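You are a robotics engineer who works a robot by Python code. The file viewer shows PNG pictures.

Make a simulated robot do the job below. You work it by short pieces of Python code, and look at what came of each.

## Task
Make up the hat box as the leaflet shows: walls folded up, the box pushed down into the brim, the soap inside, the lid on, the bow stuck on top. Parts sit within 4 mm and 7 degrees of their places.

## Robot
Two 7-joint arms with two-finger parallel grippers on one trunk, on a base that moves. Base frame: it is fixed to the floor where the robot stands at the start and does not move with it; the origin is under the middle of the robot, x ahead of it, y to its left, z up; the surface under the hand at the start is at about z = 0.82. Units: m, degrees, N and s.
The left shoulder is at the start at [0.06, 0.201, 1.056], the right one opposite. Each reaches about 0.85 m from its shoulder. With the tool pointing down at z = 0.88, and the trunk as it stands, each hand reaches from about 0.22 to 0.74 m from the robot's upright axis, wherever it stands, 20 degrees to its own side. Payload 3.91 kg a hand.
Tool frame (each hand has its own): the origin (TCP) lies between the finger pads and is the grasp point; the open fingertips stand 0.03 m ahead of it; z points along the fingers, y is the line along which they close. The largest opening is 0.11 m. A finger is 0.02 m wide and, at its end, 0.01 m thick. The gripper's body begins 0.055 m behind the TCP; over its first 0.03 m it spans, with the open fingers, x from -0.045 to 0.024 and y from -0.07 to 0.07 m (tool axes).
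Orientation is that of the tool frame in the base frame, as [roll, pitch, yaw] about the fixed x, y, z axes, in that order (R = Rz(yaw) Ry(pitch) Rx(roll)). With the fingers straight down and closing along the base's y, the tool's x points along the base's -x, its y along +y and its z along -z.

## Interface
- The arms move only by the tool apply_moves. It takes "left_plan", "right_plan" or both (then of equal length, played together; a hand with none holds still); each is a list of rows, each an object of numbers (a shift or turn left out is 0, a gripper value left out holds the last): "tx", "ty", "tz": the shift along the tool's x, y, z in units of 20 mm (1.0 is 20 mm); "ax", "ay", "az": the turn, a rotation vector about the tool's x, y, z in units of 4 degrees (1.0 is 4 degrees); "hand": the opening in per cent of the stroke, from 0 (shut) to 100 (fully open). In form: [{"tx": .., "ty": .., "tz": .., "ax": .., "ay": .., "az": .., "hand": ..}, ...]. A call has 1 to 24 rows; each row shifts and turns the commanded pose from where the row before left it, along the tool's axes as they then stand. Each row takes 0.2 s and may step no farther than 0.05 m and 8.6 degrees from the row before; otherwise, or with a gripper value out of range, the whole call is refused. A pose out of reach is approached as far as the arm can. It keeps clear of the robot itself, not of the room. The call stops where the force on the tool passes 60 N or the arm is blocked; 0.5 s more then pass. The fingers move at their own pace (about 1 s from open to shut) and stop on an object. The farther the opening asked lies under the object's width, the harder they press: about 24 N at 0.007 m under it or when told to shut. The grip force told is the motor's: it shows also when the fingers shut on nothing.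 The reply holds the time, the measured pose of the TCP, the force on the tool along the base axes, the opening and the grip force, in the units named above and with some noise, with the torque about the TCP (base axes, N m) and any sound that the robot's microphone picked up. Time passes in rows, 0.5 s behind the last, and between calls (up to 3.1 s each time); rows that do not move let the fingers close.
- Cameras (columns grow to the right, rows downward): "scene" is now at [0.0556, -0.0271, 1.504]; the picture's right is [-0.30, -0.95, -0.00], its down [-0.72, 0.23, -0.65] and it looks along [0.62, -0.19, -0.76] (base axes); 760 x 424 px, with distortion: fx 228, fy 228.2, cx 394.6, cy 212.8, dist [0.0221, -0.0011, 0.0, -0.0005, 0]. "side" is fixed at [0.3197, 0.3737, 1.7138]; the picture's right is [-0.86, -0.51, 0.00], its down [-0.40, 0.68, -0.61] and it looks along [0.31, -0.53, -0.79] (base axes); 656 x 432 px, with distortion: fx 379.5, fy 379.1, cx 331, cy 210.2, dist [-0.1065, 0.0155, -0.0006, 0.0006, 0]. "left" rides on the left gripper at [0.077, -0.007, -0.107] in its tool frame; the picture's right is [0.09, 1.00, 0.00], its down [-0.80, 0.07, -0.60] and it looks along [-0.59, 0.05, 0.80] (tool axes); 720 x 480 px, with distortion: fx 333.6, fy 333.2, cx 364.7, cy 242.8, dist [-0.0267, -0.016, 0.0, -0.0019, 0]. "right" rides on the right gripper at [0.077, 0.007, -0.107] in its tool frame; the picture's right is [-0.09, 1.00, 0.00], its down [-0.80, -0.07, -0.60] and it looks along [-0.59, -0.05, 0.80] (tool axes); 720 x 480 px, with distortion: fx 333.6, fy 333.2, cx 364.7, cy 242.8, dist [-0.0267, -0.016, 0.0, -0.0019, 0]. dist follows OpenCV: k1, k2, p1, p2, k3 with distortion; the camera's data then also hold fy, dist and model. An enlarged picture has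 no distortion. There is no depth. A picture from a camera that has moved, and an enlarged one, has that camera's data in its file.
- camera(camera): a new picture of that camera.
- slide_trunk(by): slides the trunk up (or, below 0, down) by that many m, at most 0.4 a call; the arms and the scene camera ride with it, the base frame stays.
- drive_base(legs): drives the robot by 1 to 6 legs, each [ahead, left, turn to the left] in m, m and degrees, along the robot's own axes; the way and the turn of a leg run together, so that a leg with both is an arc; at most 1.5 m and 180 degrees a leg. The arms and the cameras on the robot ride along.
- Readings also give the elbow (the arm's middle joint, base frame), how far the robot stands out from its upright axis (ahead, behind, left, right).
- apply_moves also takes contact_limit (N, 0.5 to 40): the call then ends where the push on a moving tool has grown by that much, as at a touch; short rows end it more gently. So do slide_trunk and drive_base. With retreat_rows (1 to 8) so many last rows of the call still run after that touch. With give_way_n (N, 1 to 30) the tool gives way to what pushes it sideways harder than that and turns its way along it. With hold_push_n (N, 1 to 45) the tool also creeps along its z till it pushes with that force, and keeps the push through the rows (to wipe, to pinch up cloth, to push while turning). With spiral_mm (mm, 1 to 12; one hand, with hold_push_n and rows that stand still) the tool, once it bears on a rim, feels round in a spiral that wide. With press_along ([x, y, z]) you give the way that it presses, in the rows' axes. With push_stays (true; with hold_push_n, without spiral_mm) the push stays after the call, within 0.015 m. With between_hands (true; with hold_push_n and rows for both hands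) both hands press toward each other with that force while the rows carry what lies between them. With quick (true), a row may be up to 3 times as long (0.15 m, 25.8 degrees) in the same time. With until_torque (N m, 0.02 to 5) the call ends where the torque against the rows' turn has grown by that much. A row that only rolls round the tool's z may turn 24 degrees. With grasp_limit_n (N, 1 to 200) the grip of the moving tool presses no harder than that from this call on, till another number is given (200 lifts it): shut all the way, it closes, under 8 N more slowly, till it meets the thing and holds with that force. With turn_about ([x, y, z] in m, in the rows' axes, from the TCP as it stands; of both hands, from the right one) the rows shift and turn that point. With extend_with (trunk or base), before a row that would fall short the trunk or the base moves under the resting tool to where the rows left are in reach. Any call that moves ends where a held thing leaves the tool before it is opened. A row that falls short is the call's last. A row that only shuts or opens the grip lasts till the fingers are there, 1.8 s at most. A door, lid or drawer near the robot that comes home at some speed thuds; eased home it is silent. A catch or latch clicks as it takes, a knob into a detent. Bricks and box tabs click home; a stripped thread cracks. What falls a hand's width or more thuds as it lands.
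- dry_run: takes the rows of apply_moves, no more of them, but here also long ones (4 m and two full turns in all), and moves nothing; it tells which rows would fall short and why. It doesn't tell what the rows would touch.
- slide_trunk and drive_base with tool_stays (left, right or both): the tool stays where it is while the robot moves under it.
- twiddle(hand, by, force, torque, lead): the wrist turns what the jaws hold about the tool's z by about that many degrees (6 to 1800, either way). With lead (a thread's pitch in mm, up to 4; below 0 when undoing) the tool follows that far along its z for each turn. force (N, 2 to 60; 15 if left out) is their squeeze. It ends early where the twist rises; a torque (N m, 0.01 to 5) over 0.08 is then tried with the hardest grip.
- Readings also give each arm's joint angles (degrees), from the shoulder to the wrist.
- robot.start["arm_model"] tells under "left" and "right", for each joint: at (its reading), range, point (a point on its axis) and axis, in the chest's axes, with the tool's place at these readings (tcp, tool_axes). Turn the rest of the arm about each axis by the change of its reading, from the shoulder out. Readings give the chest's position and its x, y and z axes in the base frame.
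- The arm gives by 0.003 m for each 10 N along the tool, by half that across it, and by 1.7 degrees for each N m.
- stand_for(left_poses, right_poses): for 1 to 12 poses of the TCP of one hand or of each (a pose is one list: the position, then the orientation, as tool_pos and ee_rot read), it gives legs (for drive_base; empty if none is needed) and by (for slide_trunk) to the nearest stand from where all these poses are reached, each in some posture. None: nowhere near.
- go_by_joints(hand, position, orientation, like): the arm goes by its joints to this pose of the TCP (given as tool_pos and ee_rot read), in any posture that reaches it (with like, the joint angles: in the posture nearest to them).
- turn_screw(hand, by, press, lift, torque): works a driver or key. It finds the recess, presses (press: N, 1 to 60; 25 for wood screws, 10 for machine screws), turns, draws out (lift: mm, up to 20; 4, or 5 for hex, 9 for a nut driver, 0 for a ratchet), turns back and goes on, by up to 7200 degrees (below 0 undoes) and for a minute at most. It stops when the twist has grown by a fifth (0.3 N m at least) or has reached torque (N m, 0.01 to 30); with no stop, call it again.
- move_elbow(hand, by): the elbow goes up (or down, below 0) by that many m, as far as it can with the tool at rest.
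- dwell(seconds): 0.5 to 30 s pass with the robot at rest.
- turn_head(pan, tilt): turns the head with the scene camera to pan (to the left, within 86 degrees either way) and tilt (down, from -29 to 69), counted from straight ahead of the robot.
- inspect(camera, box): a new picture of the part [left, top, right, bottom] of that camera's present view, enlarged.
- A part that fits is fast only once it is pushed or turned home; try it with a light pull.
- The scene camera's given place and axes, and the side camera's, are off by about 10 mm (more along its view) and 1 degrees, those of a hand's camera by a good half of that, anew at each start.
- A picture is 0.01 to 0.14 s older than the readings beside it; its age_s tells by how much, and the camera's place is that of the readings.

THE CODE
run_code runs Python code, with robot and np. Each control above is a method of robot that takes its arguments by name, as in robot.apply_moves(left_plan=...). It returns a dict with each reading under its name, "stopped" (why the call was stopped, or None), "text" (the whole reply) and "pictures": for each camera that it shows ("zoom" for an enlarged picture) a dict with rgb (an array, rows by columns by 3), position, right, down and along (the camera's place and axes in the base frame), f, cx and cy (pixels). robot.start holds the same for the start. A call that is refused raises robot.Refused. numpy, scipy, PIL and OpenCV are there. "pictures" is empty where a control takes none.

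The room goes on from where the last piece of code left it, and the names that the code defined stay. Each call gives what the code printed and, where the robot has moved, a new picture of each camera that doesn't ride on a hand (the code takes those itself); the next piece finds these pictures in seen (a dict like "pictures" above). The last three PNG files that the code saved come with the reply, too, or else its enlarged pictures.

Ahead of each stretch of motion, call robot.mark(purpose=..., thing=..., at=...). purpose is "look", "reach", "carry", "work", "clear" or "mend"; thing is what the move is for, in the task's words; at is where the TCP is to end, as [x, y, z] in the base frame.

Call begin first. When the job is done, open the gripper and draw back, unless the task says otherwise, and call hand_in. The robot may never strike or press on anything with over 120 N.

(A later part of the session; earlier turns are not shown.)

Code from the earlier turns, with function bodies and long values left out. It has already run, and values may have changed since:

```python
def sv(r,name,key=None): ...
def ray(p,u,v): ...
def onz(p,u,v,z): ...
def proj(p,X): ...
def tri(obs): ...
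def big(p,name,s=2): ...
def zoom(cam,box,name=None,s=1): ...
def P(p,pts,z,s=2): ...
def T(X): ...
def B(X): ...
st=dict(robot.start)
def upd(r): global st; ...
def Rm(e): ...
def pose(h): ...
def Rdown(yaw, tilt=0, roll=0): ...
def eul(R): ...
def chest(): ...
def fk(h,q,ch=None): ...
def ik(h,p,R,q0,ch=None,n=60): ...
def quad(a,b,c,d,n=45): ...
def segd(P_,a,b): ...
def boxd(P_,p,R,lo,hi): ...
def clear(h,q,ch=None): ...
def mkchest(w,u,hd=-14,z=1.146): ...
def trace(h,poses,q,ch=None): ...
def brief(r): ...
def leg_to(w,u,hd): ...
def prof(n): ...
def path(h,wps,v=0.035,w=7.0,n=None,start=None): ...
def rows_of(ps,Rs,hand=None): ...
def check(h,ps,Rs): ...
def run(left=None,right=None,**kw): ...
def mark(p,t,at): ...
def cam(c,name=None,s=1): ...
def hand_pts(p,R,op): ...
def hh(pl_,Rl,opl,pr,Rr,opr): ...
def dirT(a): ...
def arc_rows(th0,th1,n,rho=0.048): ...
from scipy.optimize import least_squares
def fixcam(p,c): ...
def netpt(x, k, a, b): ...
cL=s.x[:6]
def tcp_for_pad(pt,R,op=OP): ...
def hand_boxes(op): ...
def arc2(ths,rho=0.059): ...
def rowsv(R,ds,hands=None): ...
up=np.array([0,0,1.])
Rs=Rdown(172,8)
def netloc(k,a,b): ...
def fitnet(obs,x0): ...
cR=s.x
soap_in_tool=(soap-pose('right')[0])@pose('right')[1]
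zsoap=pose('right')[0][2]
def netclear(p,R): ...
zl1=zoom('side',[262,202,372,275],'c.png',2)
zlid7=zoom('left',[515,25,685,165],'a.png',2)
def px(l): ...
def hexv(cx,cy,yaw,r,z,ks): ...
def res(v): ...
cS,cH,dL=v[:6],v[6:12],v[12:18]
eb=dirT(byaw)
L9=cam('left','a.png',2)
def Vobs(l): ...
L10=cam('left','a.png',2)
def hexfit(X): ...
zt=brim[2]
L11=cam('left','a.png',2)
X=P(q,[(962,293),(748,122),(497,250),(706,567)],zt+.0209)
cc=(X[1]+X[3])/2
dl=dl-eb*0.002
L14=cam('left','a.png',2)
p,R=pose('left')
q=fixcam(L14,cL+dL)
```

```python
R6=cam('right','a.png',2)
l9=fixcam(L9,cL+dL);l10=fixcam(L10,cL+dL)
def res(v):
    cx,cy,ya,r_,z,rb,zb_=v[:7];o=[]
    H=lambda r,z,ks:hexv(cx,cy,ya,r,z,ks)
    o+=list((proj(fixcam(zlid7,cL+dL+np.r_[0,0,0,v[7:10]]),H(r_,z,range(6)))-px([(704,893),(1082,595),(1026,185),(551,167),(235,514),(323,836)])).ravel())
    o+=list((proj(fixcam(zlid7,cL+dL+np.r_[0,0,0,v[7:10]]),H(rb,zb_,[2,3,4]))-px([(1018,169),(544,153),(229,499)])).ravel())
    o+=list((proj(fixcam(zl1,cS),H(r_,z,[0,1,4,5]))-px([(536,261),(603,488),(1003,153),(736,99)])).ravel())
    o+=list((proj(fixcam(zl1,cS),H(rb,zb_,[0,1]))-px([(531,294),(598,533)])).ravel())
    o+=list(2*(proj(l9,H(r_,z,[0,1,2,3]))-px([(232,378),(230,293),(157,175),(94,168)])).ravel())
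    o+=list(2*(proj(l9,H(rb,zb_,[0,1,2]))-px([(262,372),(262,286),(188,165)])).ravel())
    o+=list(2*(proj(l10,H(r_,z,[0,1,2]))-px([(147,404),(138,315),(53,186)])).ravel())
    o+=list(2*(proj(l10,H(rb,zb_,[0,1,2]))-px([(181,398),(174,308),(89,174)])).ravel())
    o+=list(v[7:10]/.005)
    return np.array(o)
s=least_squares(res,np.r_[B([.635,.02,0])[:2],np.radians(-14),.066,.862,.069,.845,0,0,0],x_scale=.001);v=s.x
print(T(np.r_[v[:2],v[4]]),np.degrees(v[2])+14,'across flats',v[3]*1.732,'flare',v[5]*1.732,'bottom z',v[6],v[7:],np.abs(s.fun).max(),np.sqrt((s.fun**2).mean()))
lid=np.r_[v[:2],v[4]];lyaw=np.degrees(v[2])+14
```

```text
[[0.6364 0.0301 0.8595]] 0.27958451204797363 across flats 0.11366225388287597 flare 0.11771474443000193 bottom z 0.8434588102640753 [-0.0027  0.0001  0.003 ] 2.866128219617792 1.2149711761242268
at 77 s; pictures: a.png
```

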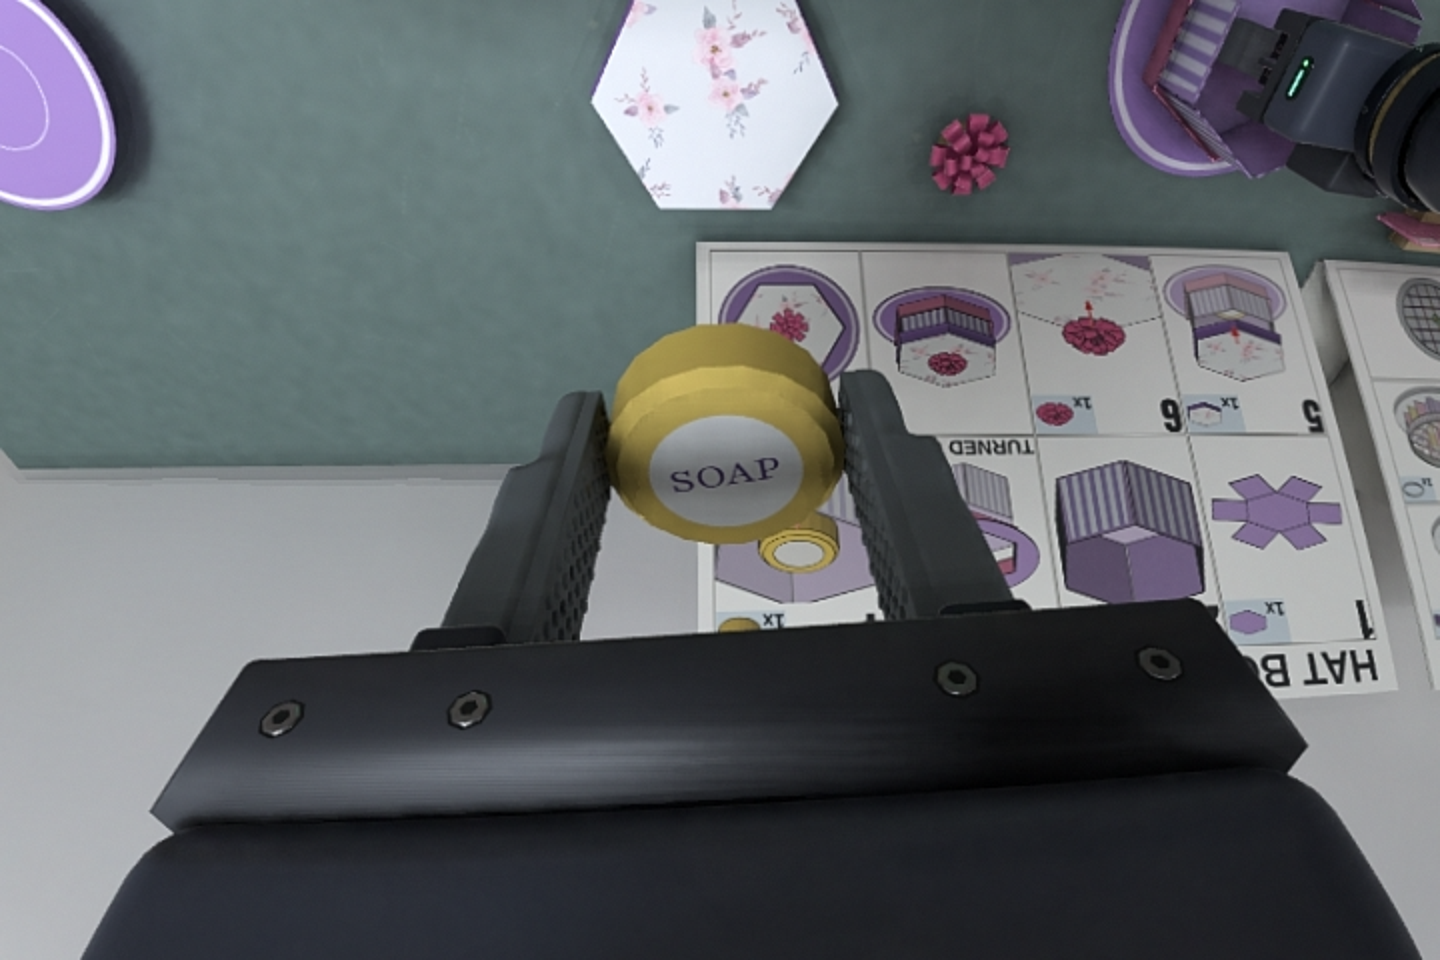

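```python
box=B([0.5955,0.340,0.8215])
p,R=pose('left')
pl=path('left',[(p+up*.085,R),(B([0.56,0.45,1.02]),Rdown(170)),(B([0.50,0.60,1.06]),Rdown(176))],v=0.035,n=13)
Rs2=Rdown(206.6-14,8)
socen=Rs@soap_in_tool;socen=Rs2@soap_in_tool
hov=box-np.r_[socen[:2],0];hov[2]=0.935
pr=path('right',[(B([0.625,0.20,1.14]),Rdown(180,8)),(hov+up*.085+dirT(0)*.005,Rs2),(hov,Rs2)],v=0.036,n=15)
check('left',*pl);check('right',*pr)
D=3
RL=rows_of(*pl)+[{}]*(15+D-13);RR=[{}]*D+rows_of(*pr)
print([round(float(hh(pl[0][min(i,13)],pl[1][min(i,13)],.05,pr[0][max(0,i-D)],pr[1][max(0,i-D)],.053)),3) for i in range(15+D+1)])
print(np.round(T(pl[0])[:6],3))
print(robot.dry_run(left_plan=RL,right_plan=RR)['text'])
trace('right',[(hov,Rs2),(hov-up*.08,Rs2)],st['right_joint angles'])
```

```text
left rows 13 maxerr 0.0001 q [ -8.  16. -25. 108. -16.  53.   3.] {'easel': ('body', 0.044), 'hatleaf': ('body', 0.117), 'wall': ('j6', 0.291), 'rack': ('fing', 0.071)}
right rows 15 maxerr 0.0002 q [-38.  61. -12.  85. -12.  38.  14.] {'easel': ('cam', 0.033), 'hatleaf': ('fing', 0.129), 'wall': ('body', 0.263), 'rack': ('fing', 0.085)}
[0.242, 0.239, 0.234, 0.221, 0.205, 0.2, 0.196, 0.194, 0.186, 0.183, 0.181, 0.179, 0.17, 0.155, 0.139, 0.136, 0.141, 0.15, 0.156]
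[[0.596 0.339 0.85 ]
 [0.596 0.339 0.864]
 [0.596 0.339 0.89 ]
 [0.596 0.339 0.925]
 [0.594 0.344 0.952]
 [0.587 0.368 0.977]]
every row is in reach
right [0.5916 0.3364 0.935 ] err 0.0000 [-39.  61. -13.  85. -11.  38.  13.] elbow [0.39 0.19 1.36] {'easel': ('cam', np.float64(0.033)), 'hatleaf': ('fing', np.float64(0.129)), 'wall': ('body', np.float64(0.286)), 'rack': ('fing', np.float64(0.085))}
right [0.5916 0.3364 0.855 ] err 0.0002 [-36.  71. -13.  83. -11.  29.  14.] elbow [0.42 0.21 1.31] {'easel': ('fore', np.float64(0.032)), 'hatleaf': ('fing', np.float64(0.099)), 'wall': ('body', np.float64(0.286)), 'rack': ('body', np.float64(0.075))}
at 77 s; pictures: scene, side
```

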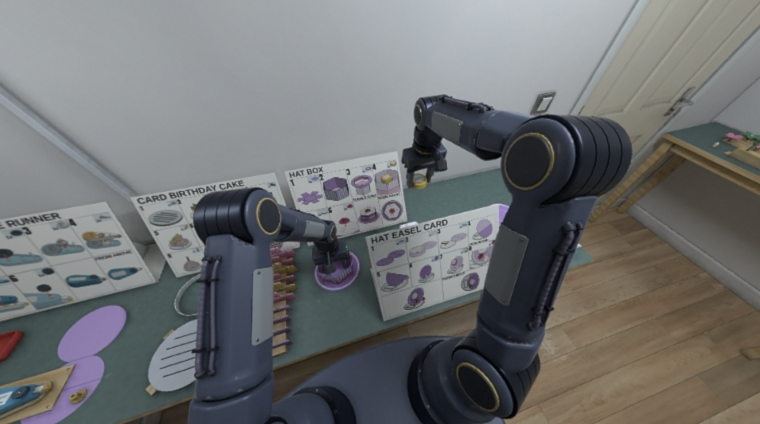

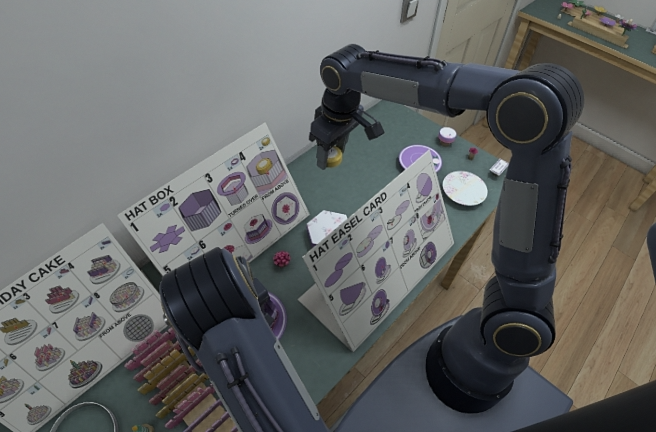

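```python
mark('carry','soap',hov-up*.08)
r=run(left=RL,right=RR)
R7=cam('right','a.png',2)
sb9=zoom('scene',[280,230,400,297],'b.png',2)
zb9=zoom('side',[190,260,320,347],'c.png',2)
```

```text
left T [0.5017 0.6008 1.0612] B [0.6322, 0.4616, 1.0612] [180.0, -0.3, 175.9] F [-0.5, -0.5, 0.9] M [-0.02, 0.02, -0.04] op 0.0496 gf 0.1
right T [0.5916 0.3379 0.934 ] B [0.6558, 0.1847, 0.934] [179.9, 8.1, -167.3] F [0.4, -0.2, -0.4] M [0.0, 0.03, -0.01] op 0.0528 gf 11.1
t 81.7 stopped None base [0.1573, 0.238, -14.1] chest [0.1627, 0.2386, 1.1416]
left [-7.8, 16.0, -24.5, 107.0, -15.8, 54.0, 3.3] {'easel': ('body', 0.302), 'hatleaf': ('fing', 0.308), 'wall': ('body', 0.386), 'rack': ('fing', 0.127)}
right [-37.8, 61.0, -11.2, 85.0, -12.8, 37.4, 14.6] {'easel': ('cam', 0.035), 'hatleaf': ('fing', 0.129), 'wall': ('body', 0.287), 'rack': ('fing', 0.084)}
at 82 s; pictures: scene, side, a.png, b.png, c.png
```

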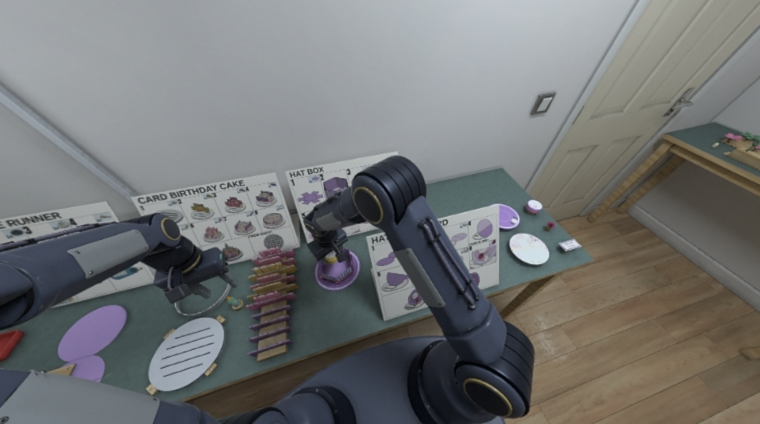

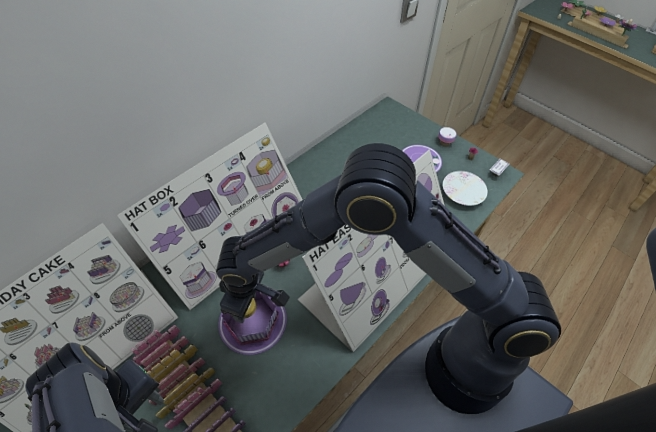

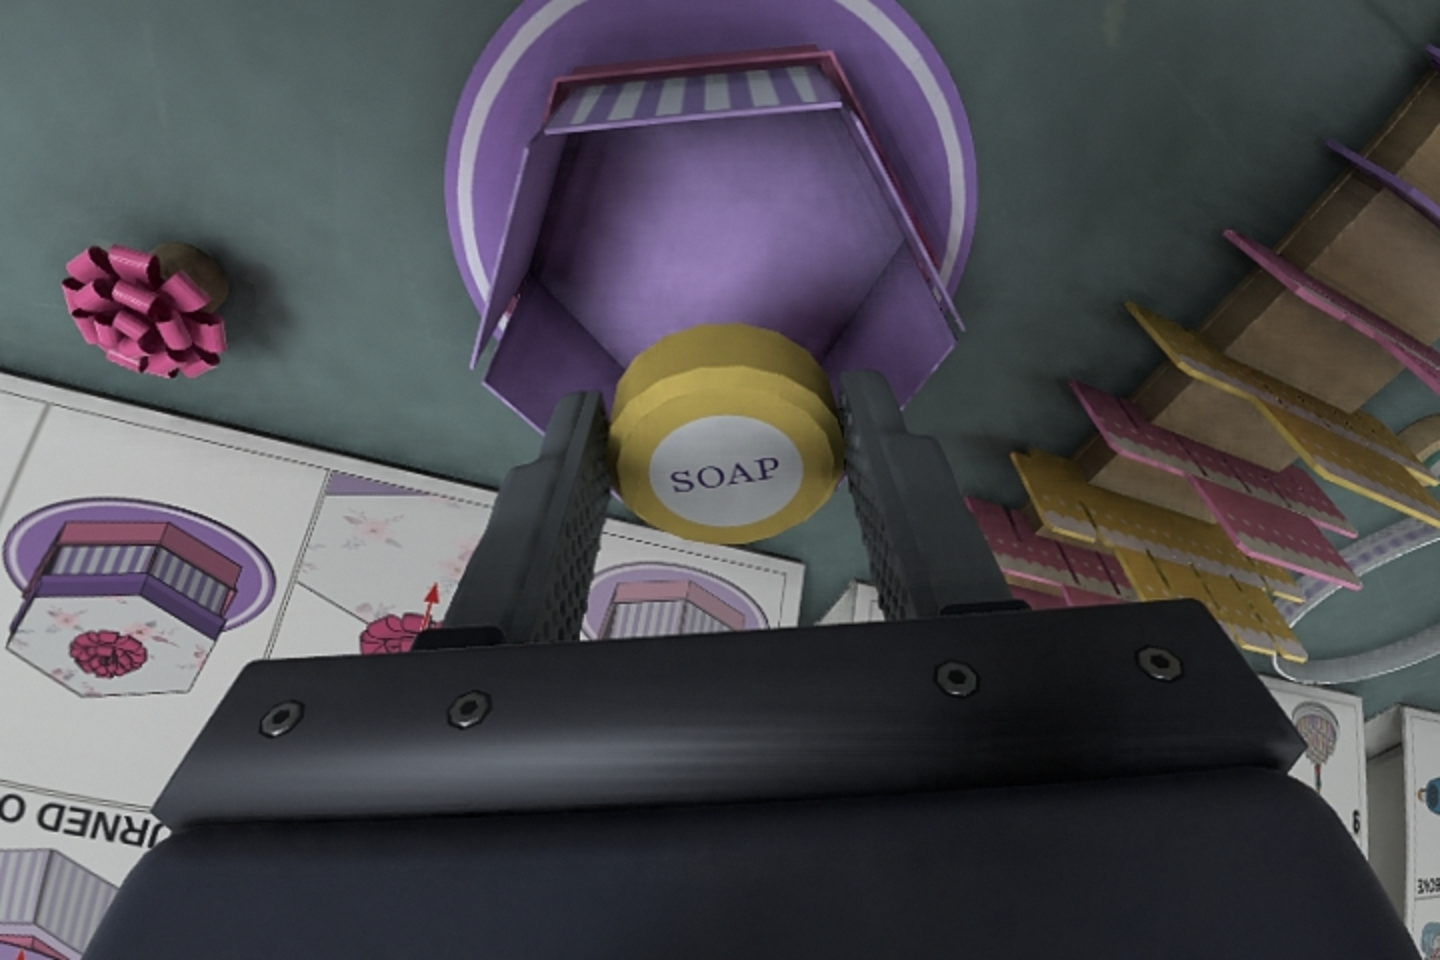

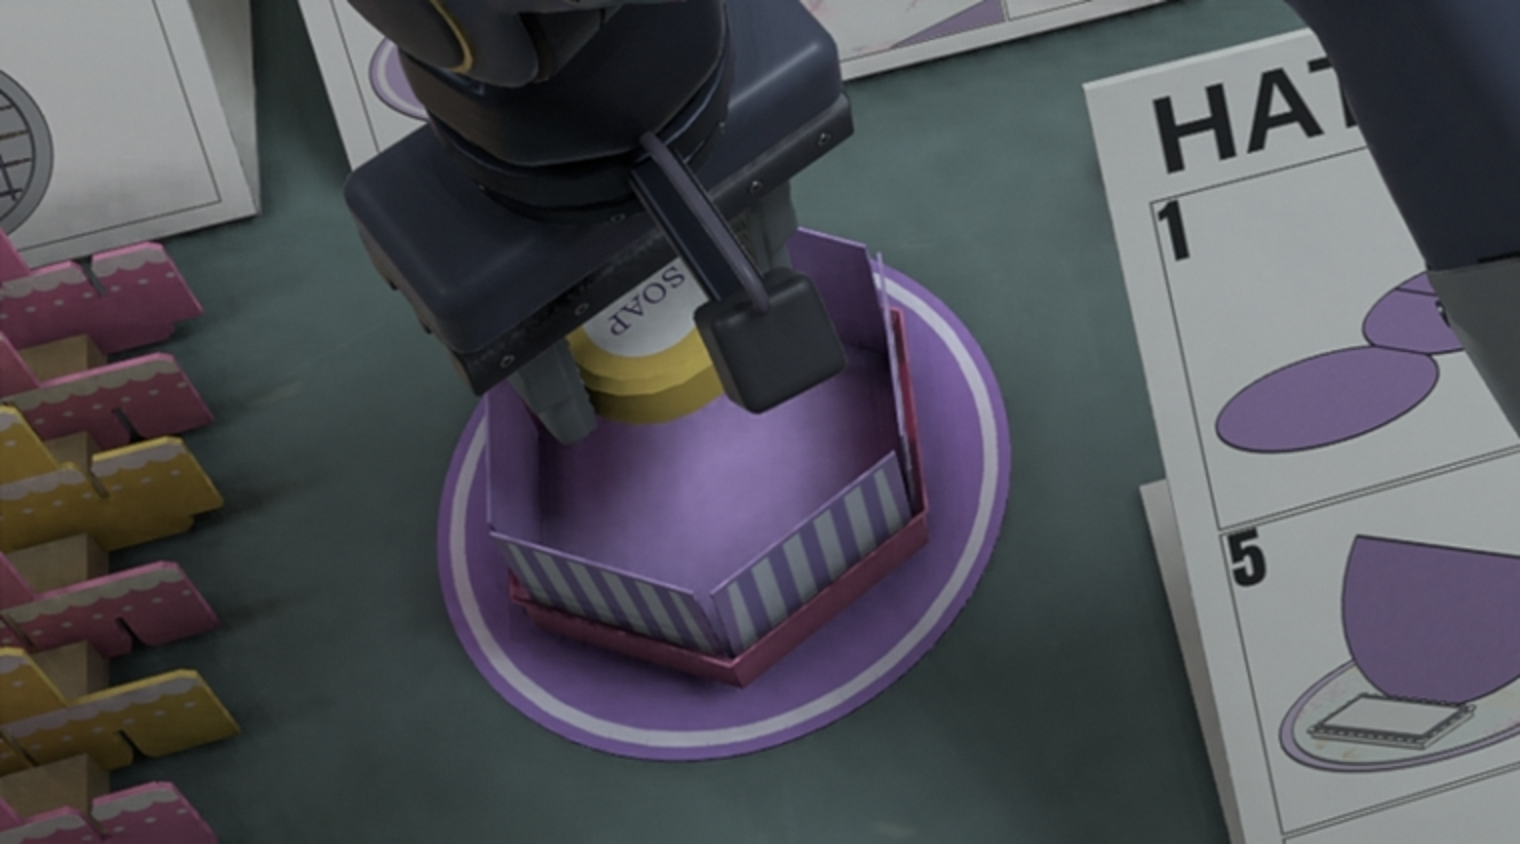

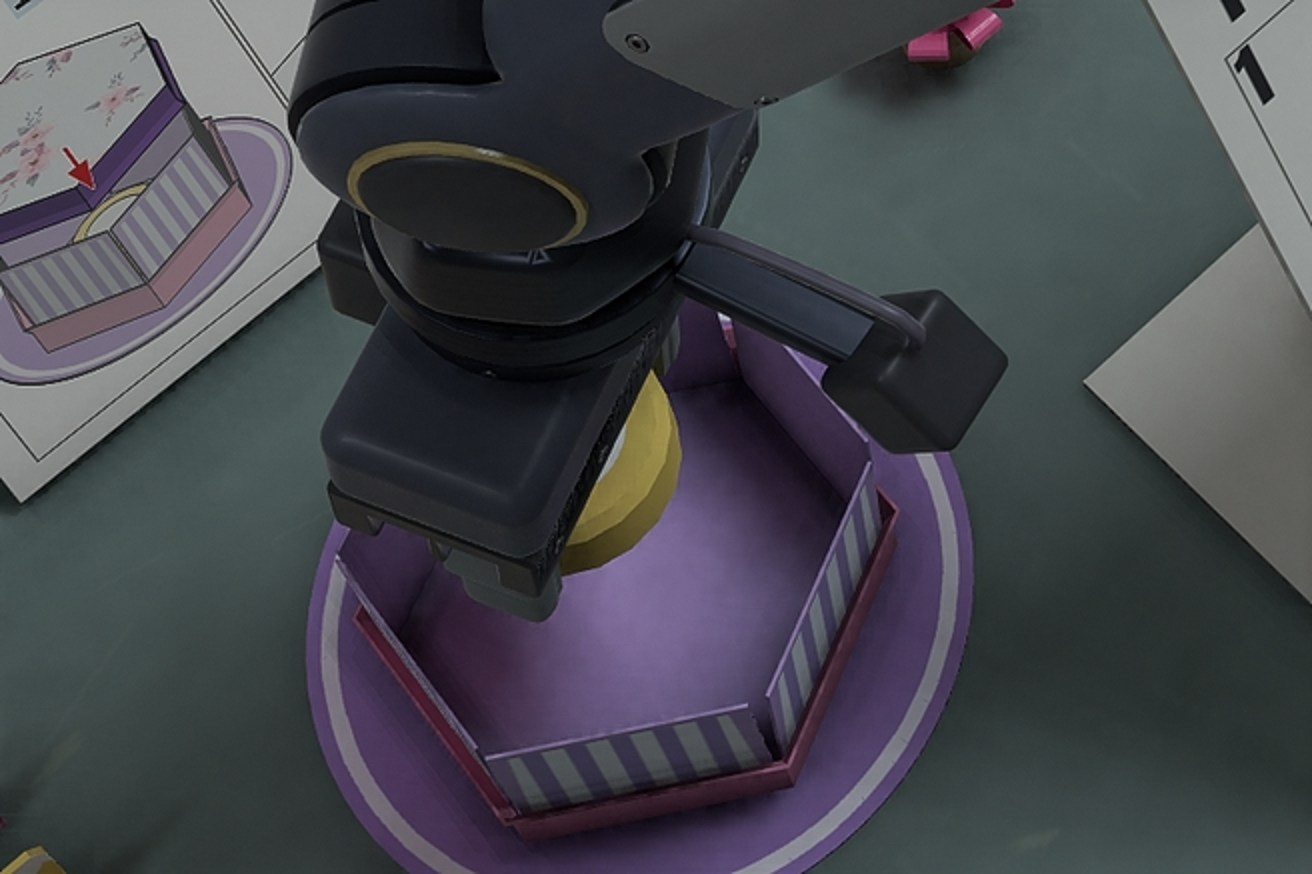

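```python
p,R=pose('right');q=fixcam(R7,cR)
X=P(q,[(903,243),(531,275)],0.8225);print('base diag',T(X.mean(0)),np.linalg.norm(X[0]-X[1]))
X=P(q,[(833,52),(554,79)],0.8413);d=X[0]-X[1];m=X.mean(0);n=np.array([d[1],-d[0],0])/np.linalg.norm(d);print('band',T(m+n*.0586),T(m-n*.0586),np.linalg.norm(d))
X=P(fixcam(zb9,cS),[(507,821),(790,762),(898,510),(353,620)],0.8413);print('side',T((X[2]+X[3])/2),np.linalg.norm(X[2]-X[3])*.866/2,np.degrees(np.arctan2(*(X[3]-X[2])[1::-1]))+14+30)
zs_top=p[2]-(zsoap-0.841)
X=P(q,[(726,468)],zs_top);print('soap by cam',T(X),'by grasp',T(p+R@soap_in_tool))
cb=(X[0]*0+P(fixcam(zb9,cS),[(898,510),(353,620)],0.8413).mean(0))
for nm,pts_ in(('146',[(486,758),(748,704)]),('206',[(769,697),(871,462)]),('86',[(480,748),(336,555)])):
    Y=P(fixcam(zb9,cS),pts_,0.8813);print(nm,(Y-cb)@dirT(float(nm)+.5),np.linalg.norm(Y[0]-Y[1]))
```

```text
base diag [[0.5968 0.3362 0.8225]] 0.11964099031991313
band [[0.5966 0.3366 0.8413]] [[0.4916 0.2846 0.8413]] 0.06752280180910986
side [[0.5951 0.3409 0.8413]] 0.05851507770029057 86.93330597789335
soap by cam [[0.5957 0.3384 0.9212]] by grasp [[0.5955 0.3415 0.9117]]
146 [0.0563 0.0559] 0.06028677863115053
206 [0.058  0.0577] 0.06026817663687396
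86 [0.054  0.0543] 0.06173266317086096
at 82 s; pictures: none, as the robot has not moved
```

```python
p,R=pose('right');tg=p+B([0.0003,-0.0013,0]);tg[2]=0.860
pl=path('right',[(tg,Rs2)],v=0.022);check('right',*pl)
mark('carry','soap',tg-up*.006)
r=run(right=rows_of(*pl))
p,R=pose('right')
r=run(right=rowsv(R,[-up*.0025]*5),contact_limit=2.5)
R8=cam('right','a.png',2)
zb10=zoom('side',[190,260,320,347],'c.png',2)
```

```text
right rows 6 maxerr 0.0001 q [-35.  71. -12.  83. -13.  30.  15.] {'easel': ('cam', 0.033), 'hatleaf': ('fing', 0.099), 'wall': ('body', 0.286), 'rack': ('fing', 0.074)}
left T [0.5017 0.601  1.0611] B [0.6322, 0.4618, 1.0611] [180.0, -0.3, 175.9] F [0.1, 0.2, 0.0] M [0.01, -0.03, 0.03] op 0.0496 gf 0.0
right T [0.5905 0.3343 0.8608] B [0.6538, 0.1815, 0.8608] [180.0, 8.1, -167.3] F [-0.5, 0.6, -0.3] M [0.04, 0.01, 0.01] op 0.0528 gf 11.5
t 83.2 stopped None base [0.1573, 0.238, -14.1] chest [0.1628, 0.2388, 1.1416]
right [-35.6, 69.9, -11.9, 83.9, -13.3, 29.4, 15.1] {'easel': ('fore', 0.034), 'hatleaf': ('fing', 0.101), 'wall': ('body', 0.288), 'rack': ('fing', 0.077)}
left T [0.5018 0.601  1.0611] B [0.6323, 0.4618, 1.0611] [180.0, -0.3, 175.9] F [0.7, -0.4, 0.5] M [0.02, 0.01, -0.02] op 0.0496 gf 0.0
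right T [0.5903 0.3353 0.8556] B [0.6539, 0.1825, 0.8556] [180.0, 8.2, -167.3] F [0.0, -0.9, 0.5] M [0.0, -0.01, 0.02] op 0.0528 gf 11.3
t 84.5 stopped stopped in row 4 (right hand): the force on the tool changed by as much as was asked; the commanded pose now lies on the row's line, as far along as the tool got base [0.1573, 0.238, -14.1] chest [0.1627, 0.2388, 1.1416]
right [-35.6, 70.7, -12.0, 83.7, -13.4, 28.7, 15.3] {'easel': ('fore', 0.032), 'hatleaf': ('fing', 0.101), 'wall': ('body', 0.288), 'rack': ('body', 0.076)}
at 85 s; pictures: scene, side, a.png, c.png
```

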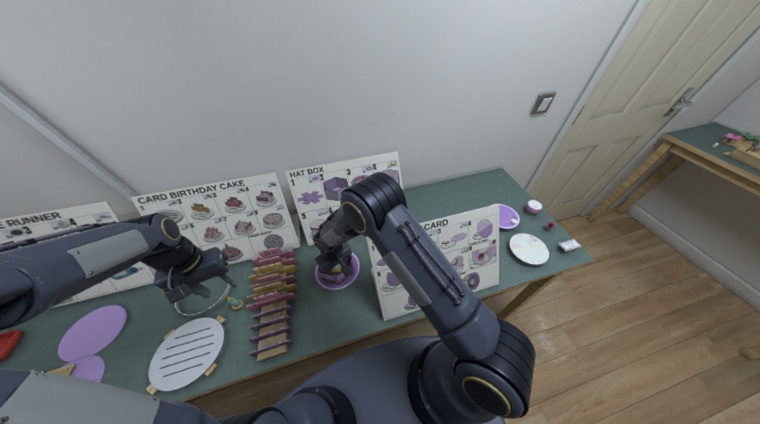

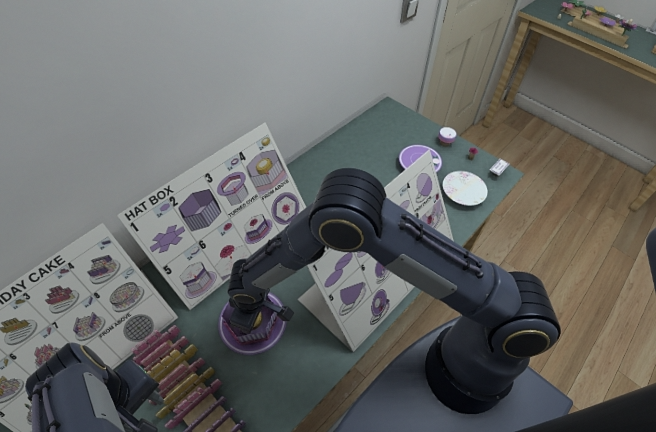

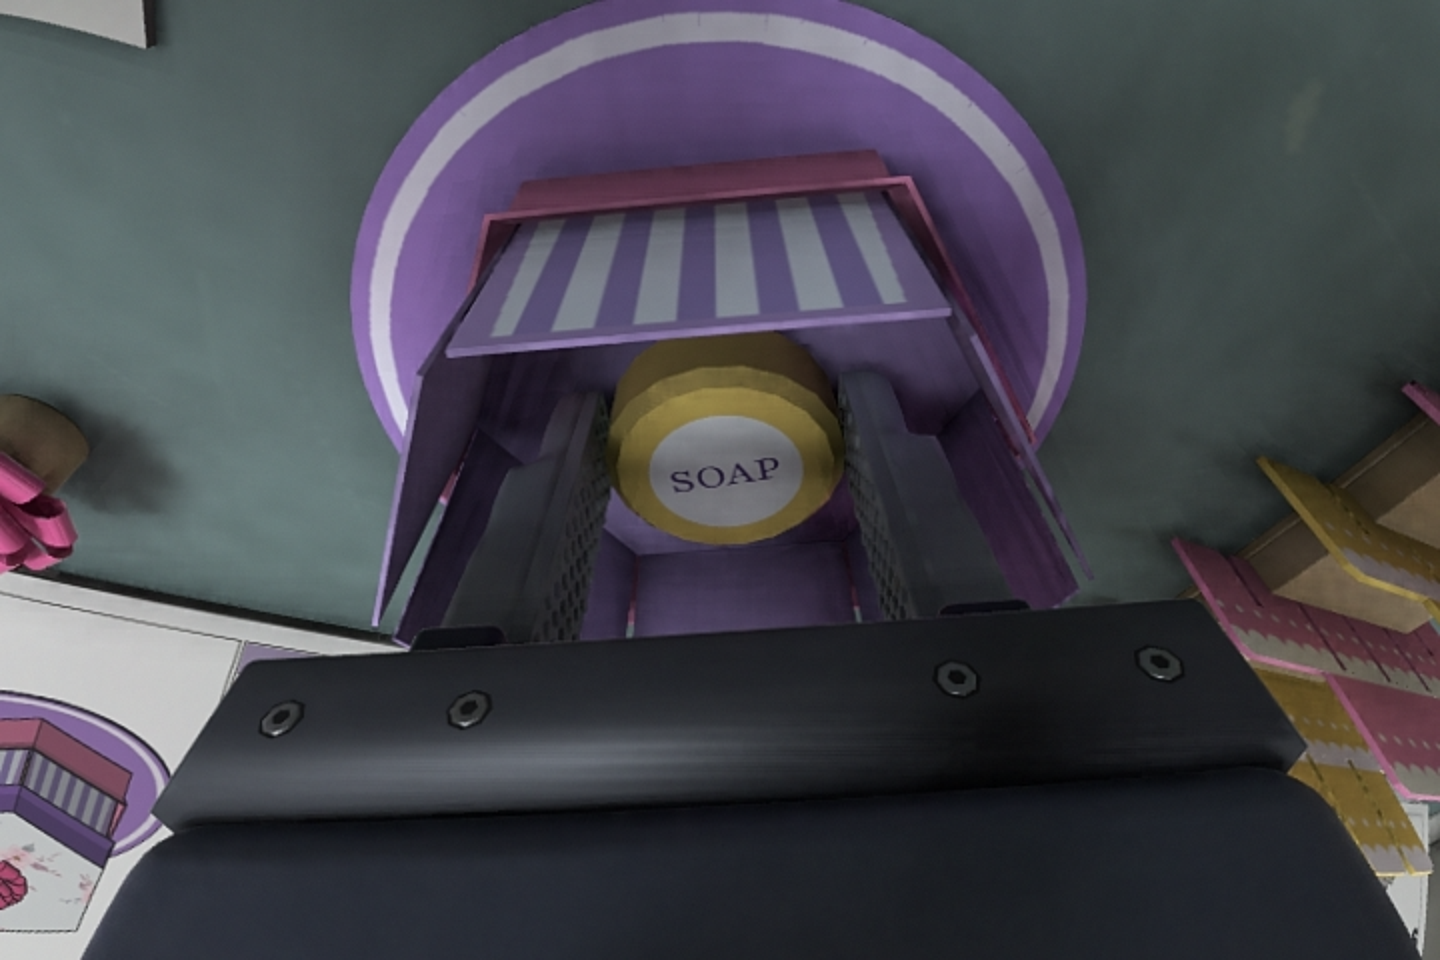

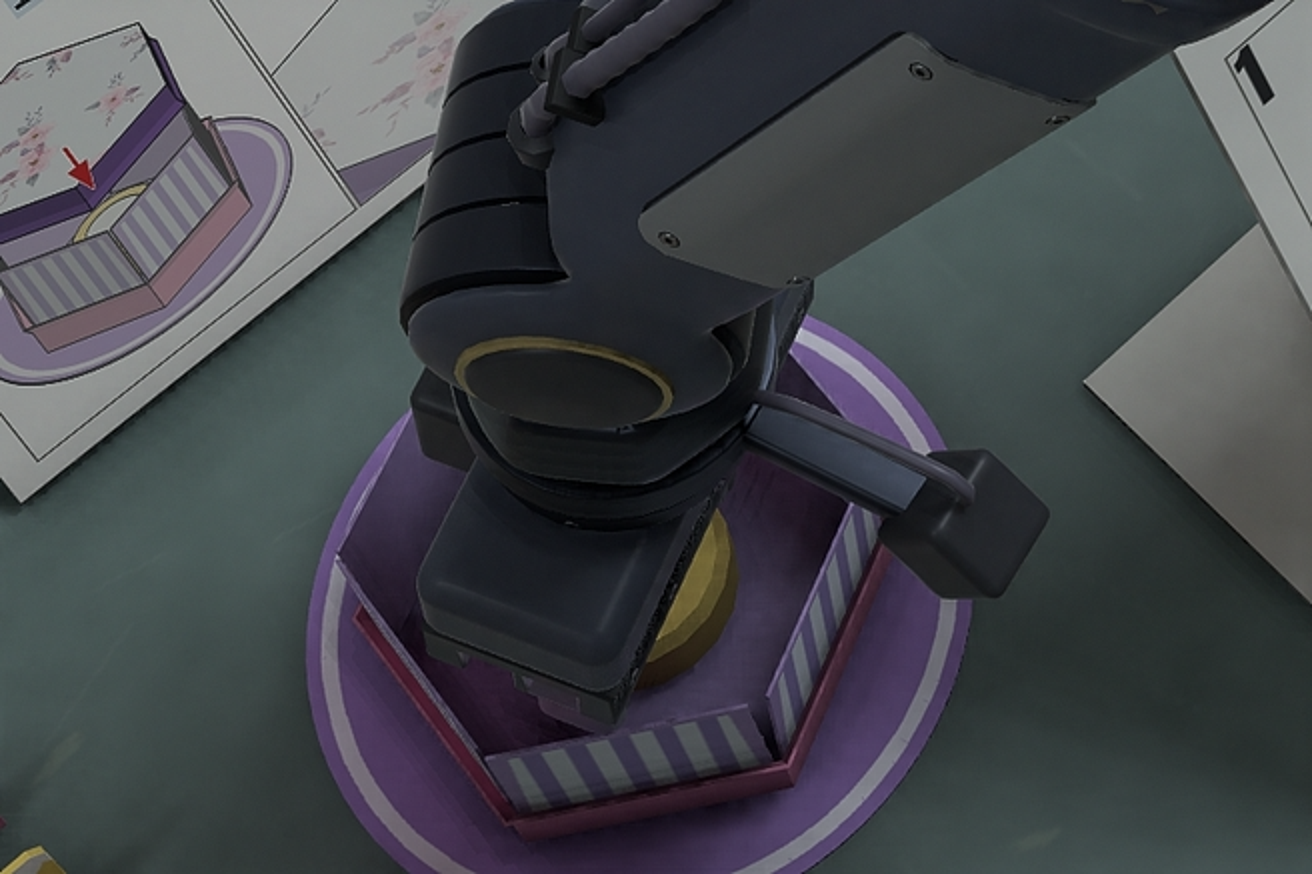

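```python
p,R=pose('right');q=fixcam(R8,cR)
X=P(q,[(977,393),(478,430),(637,556),(849,541)],0.8228);print(T(X),T(X[:2].mean(0)),np.linalg.norm(X[0]-X[1]))
print('soap',T(P(q,[(726,468)],0.8428)),T(p+R@soap_in_tool))
Rg=Rdown(lyaw+180-14,0);gl=lid+dirT(lyaw)*0.037;gl[2]=0.880
pr=path('right',[(p+up*.08,R),(B([0.645,0.27,0.985]),Rdown(180,4)),(B([0.673,0.12,0.975]),Rg),(gl+up*.035,Rg)],v=0.035);check('right',*pr)
print(np.round(T(pr[0])[:7],3))
RR=rows_of(*pr);RR[5]['hand']=100
print(robot.dry_run(right_plan=RR)['text'])
trace('right',[(p+up*.12,R),(gl+up*.1,Rg),(gl,Rg)],st['right_joint angles'])
```

```text
[[0.5684 0.3896 0.8228]
 [0.6203 0.2849 0.8228]
 [0.652  0.333  0.8228]
 [0.6246 0.387  0.8228]] [[0.5943 0.3373 0.8228]] 0.11684342727116317
soap [[0.5936 0.3374 0.8428]] [[0.5943 0.3389 0.8333]]
right rows 15 maxerr 0.0001 q [ -5.  56. -17.  75.  -8.  49.   0.] {'easel': ('cam', 0.019), 'hatleaf': ('fing', 0.076), 'wall': ('j6', 0.221), 'rack': ('body', 0.076)}
[[0.59  0.335 0.856]
 [0.59  0.335 0.869]
 [0.59  0.335 0.895]
 [0.59  0.335 0.926]
 [0.596 0.33  0.95 ]
 [0.62  0.308 0.972]
 [0.642 0.278 0.984]]
every row is in reach
right [0.5903 0.3353 0.9756] err 0.0000 [-39.  56. -11.  85. -13.  42.  14.] elbow [0.38 0.17 1.38] {'easel': ('cam', np.float64(0.034)), 'hatleaf': ('fing', np.float64(0.15)), 'wall': ('body', np.float64(0.288)), 'rack': ('fing', np.float64(0.111))}
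right [0.6734 0.0303 0.98  ] err 0.0000 [ -8.  50. -18.  74.  -8.  56.   0.] elbow [0.41 0.03 1.36] {'easel': ('cam', np.float64(0.05)), 'hatleaf': ('fing', np.float64(0.108)), 'wall': ('fore', np.float64(0.224)), 'rack': ('fing', np.float64(0.389))}
right [0.6734 0.0303 0.88  ] err 0.0000 [ -3.  60. -17.  74.  -7.  45.  -0.] elbow [0.45 0.03 1.3 ] {'easel': ('cam', np.float64(0.035)), 'hatleaf': ('fing', np.float64(0.059)), 'wall': ('fore', np.float64(0.224)), 'rack': ('fing', np.float64(0.38))}
at 85 s; pictures: scene, side
```

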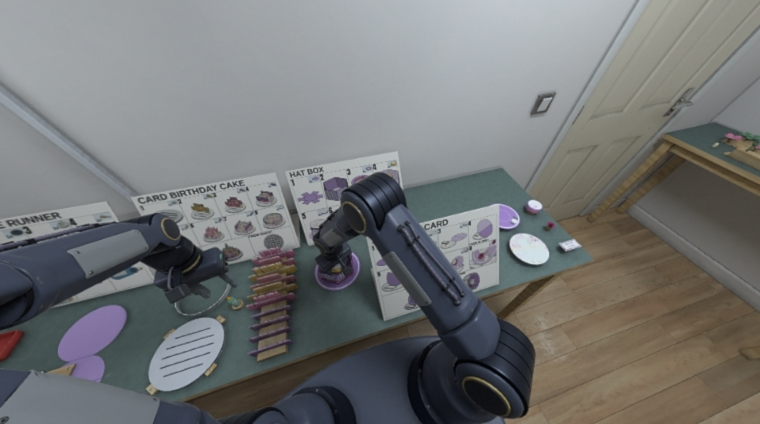

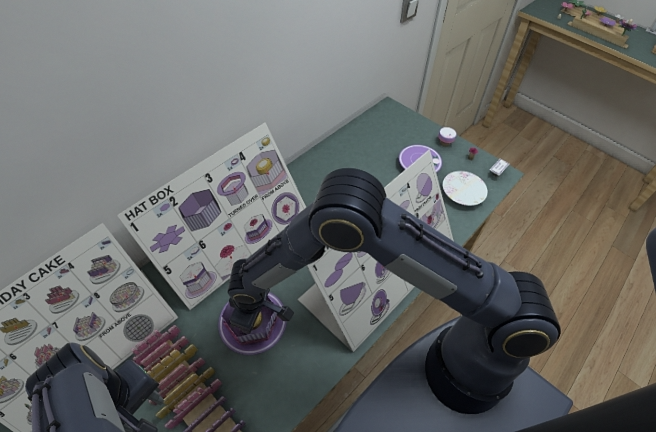

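```python
p,R=pose('right')
pr=path('right',[(p+up*.08,R),(B([0.66,0.295,0.985]),Rdown(180,3)),(B([0.68,0.13,0.975]),Rg),(gl+up*.035,Rg)],v=0.035);check('right',*pr)
RR=rows_of(*pr);RR[6]['hand']=100
mark('clear','soap',p+up*.08)
r=run(right=[{'hand':0.062/.11*100},{}])
mark('reach','lid',gl)
r=run(right=RR)
R9=cam('right','a.png',2)
sb11=zoom('scene',[290,235,396,294],'b.png',2)
zb11=zoom('side',[198,275,308,348],'c.png',2)
```

```text
right rows 16 maxerr 0.0002 q [ -5.  56. -17.  75.  -8.  49.   0.] {'easel': ('fore', 0.03), 'hatleaf': ('fing', 0.076), 'wall': ('j6', 0.215), 'rack': ('body', 0.076)}
left T [0.5017 0.6009 1.0611] B [0.6322, 0.4617, 1.0611] [180.0, -0.3, 175.9] F [-0.2, 0.6, 0.2] M [0.02, 0.03, -0.03] op 0.0496 gf 0.0
right T [0.5887 0.3344 0.855 ] B [0.6521, 0.1821, 0.855] [179.9, 8.1, -167.4] F [-1.0, -0.3, 0.0] M [0.01, 0.03, 0.04] op 0.0616 gf 0.1
t 85.3 stopped None base [0.1573, 0.238, -14.1] chest [0.1627, 0.2387, 1.1416]
right [-35.6, 70.6, -12.0, 83.9, -13.4, 28.7, 15.3] {'easel': ('fore', 0.032), 'hatleaf': ('fing', 0.102), 'wall': ('body', 0.289), 'rack': ('body', 0.077)}
left T [0.5017 0.5996 1.0602] B [0.6318, 0.4604, 1.0602] [180.0, -0.2, 175.9] F [-0.1, -0.3, 0.6] M [-0.04, -0.02, 0.01] op 0.0496 gf 0.1
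right T [0.672  0.0289 0.9164] B [0.659, -0.1345, 0.9164] [180.0, -0.3, 166.0] F [0.6, -0.2, 0.0] M [0.0, -0.01, 0.0] op 0.1099 gf 0.1
t 89.1 stopped None base [0.1573, 0.238, -14.1] chest [0.1622, 0.2384, 1.1407]
right [-4.9, 56.0, -16.7, 75.0, -8.3, 49.1, 0.8] {'easel': ('cam', 0.039), 'hatleaf': ('fing', 0.079), 'wall': ('fore', 0.225), 'rack': ('fing', 0.38)}
at 89 s; pictures: scene, side, a.png, b.png, c.png
```

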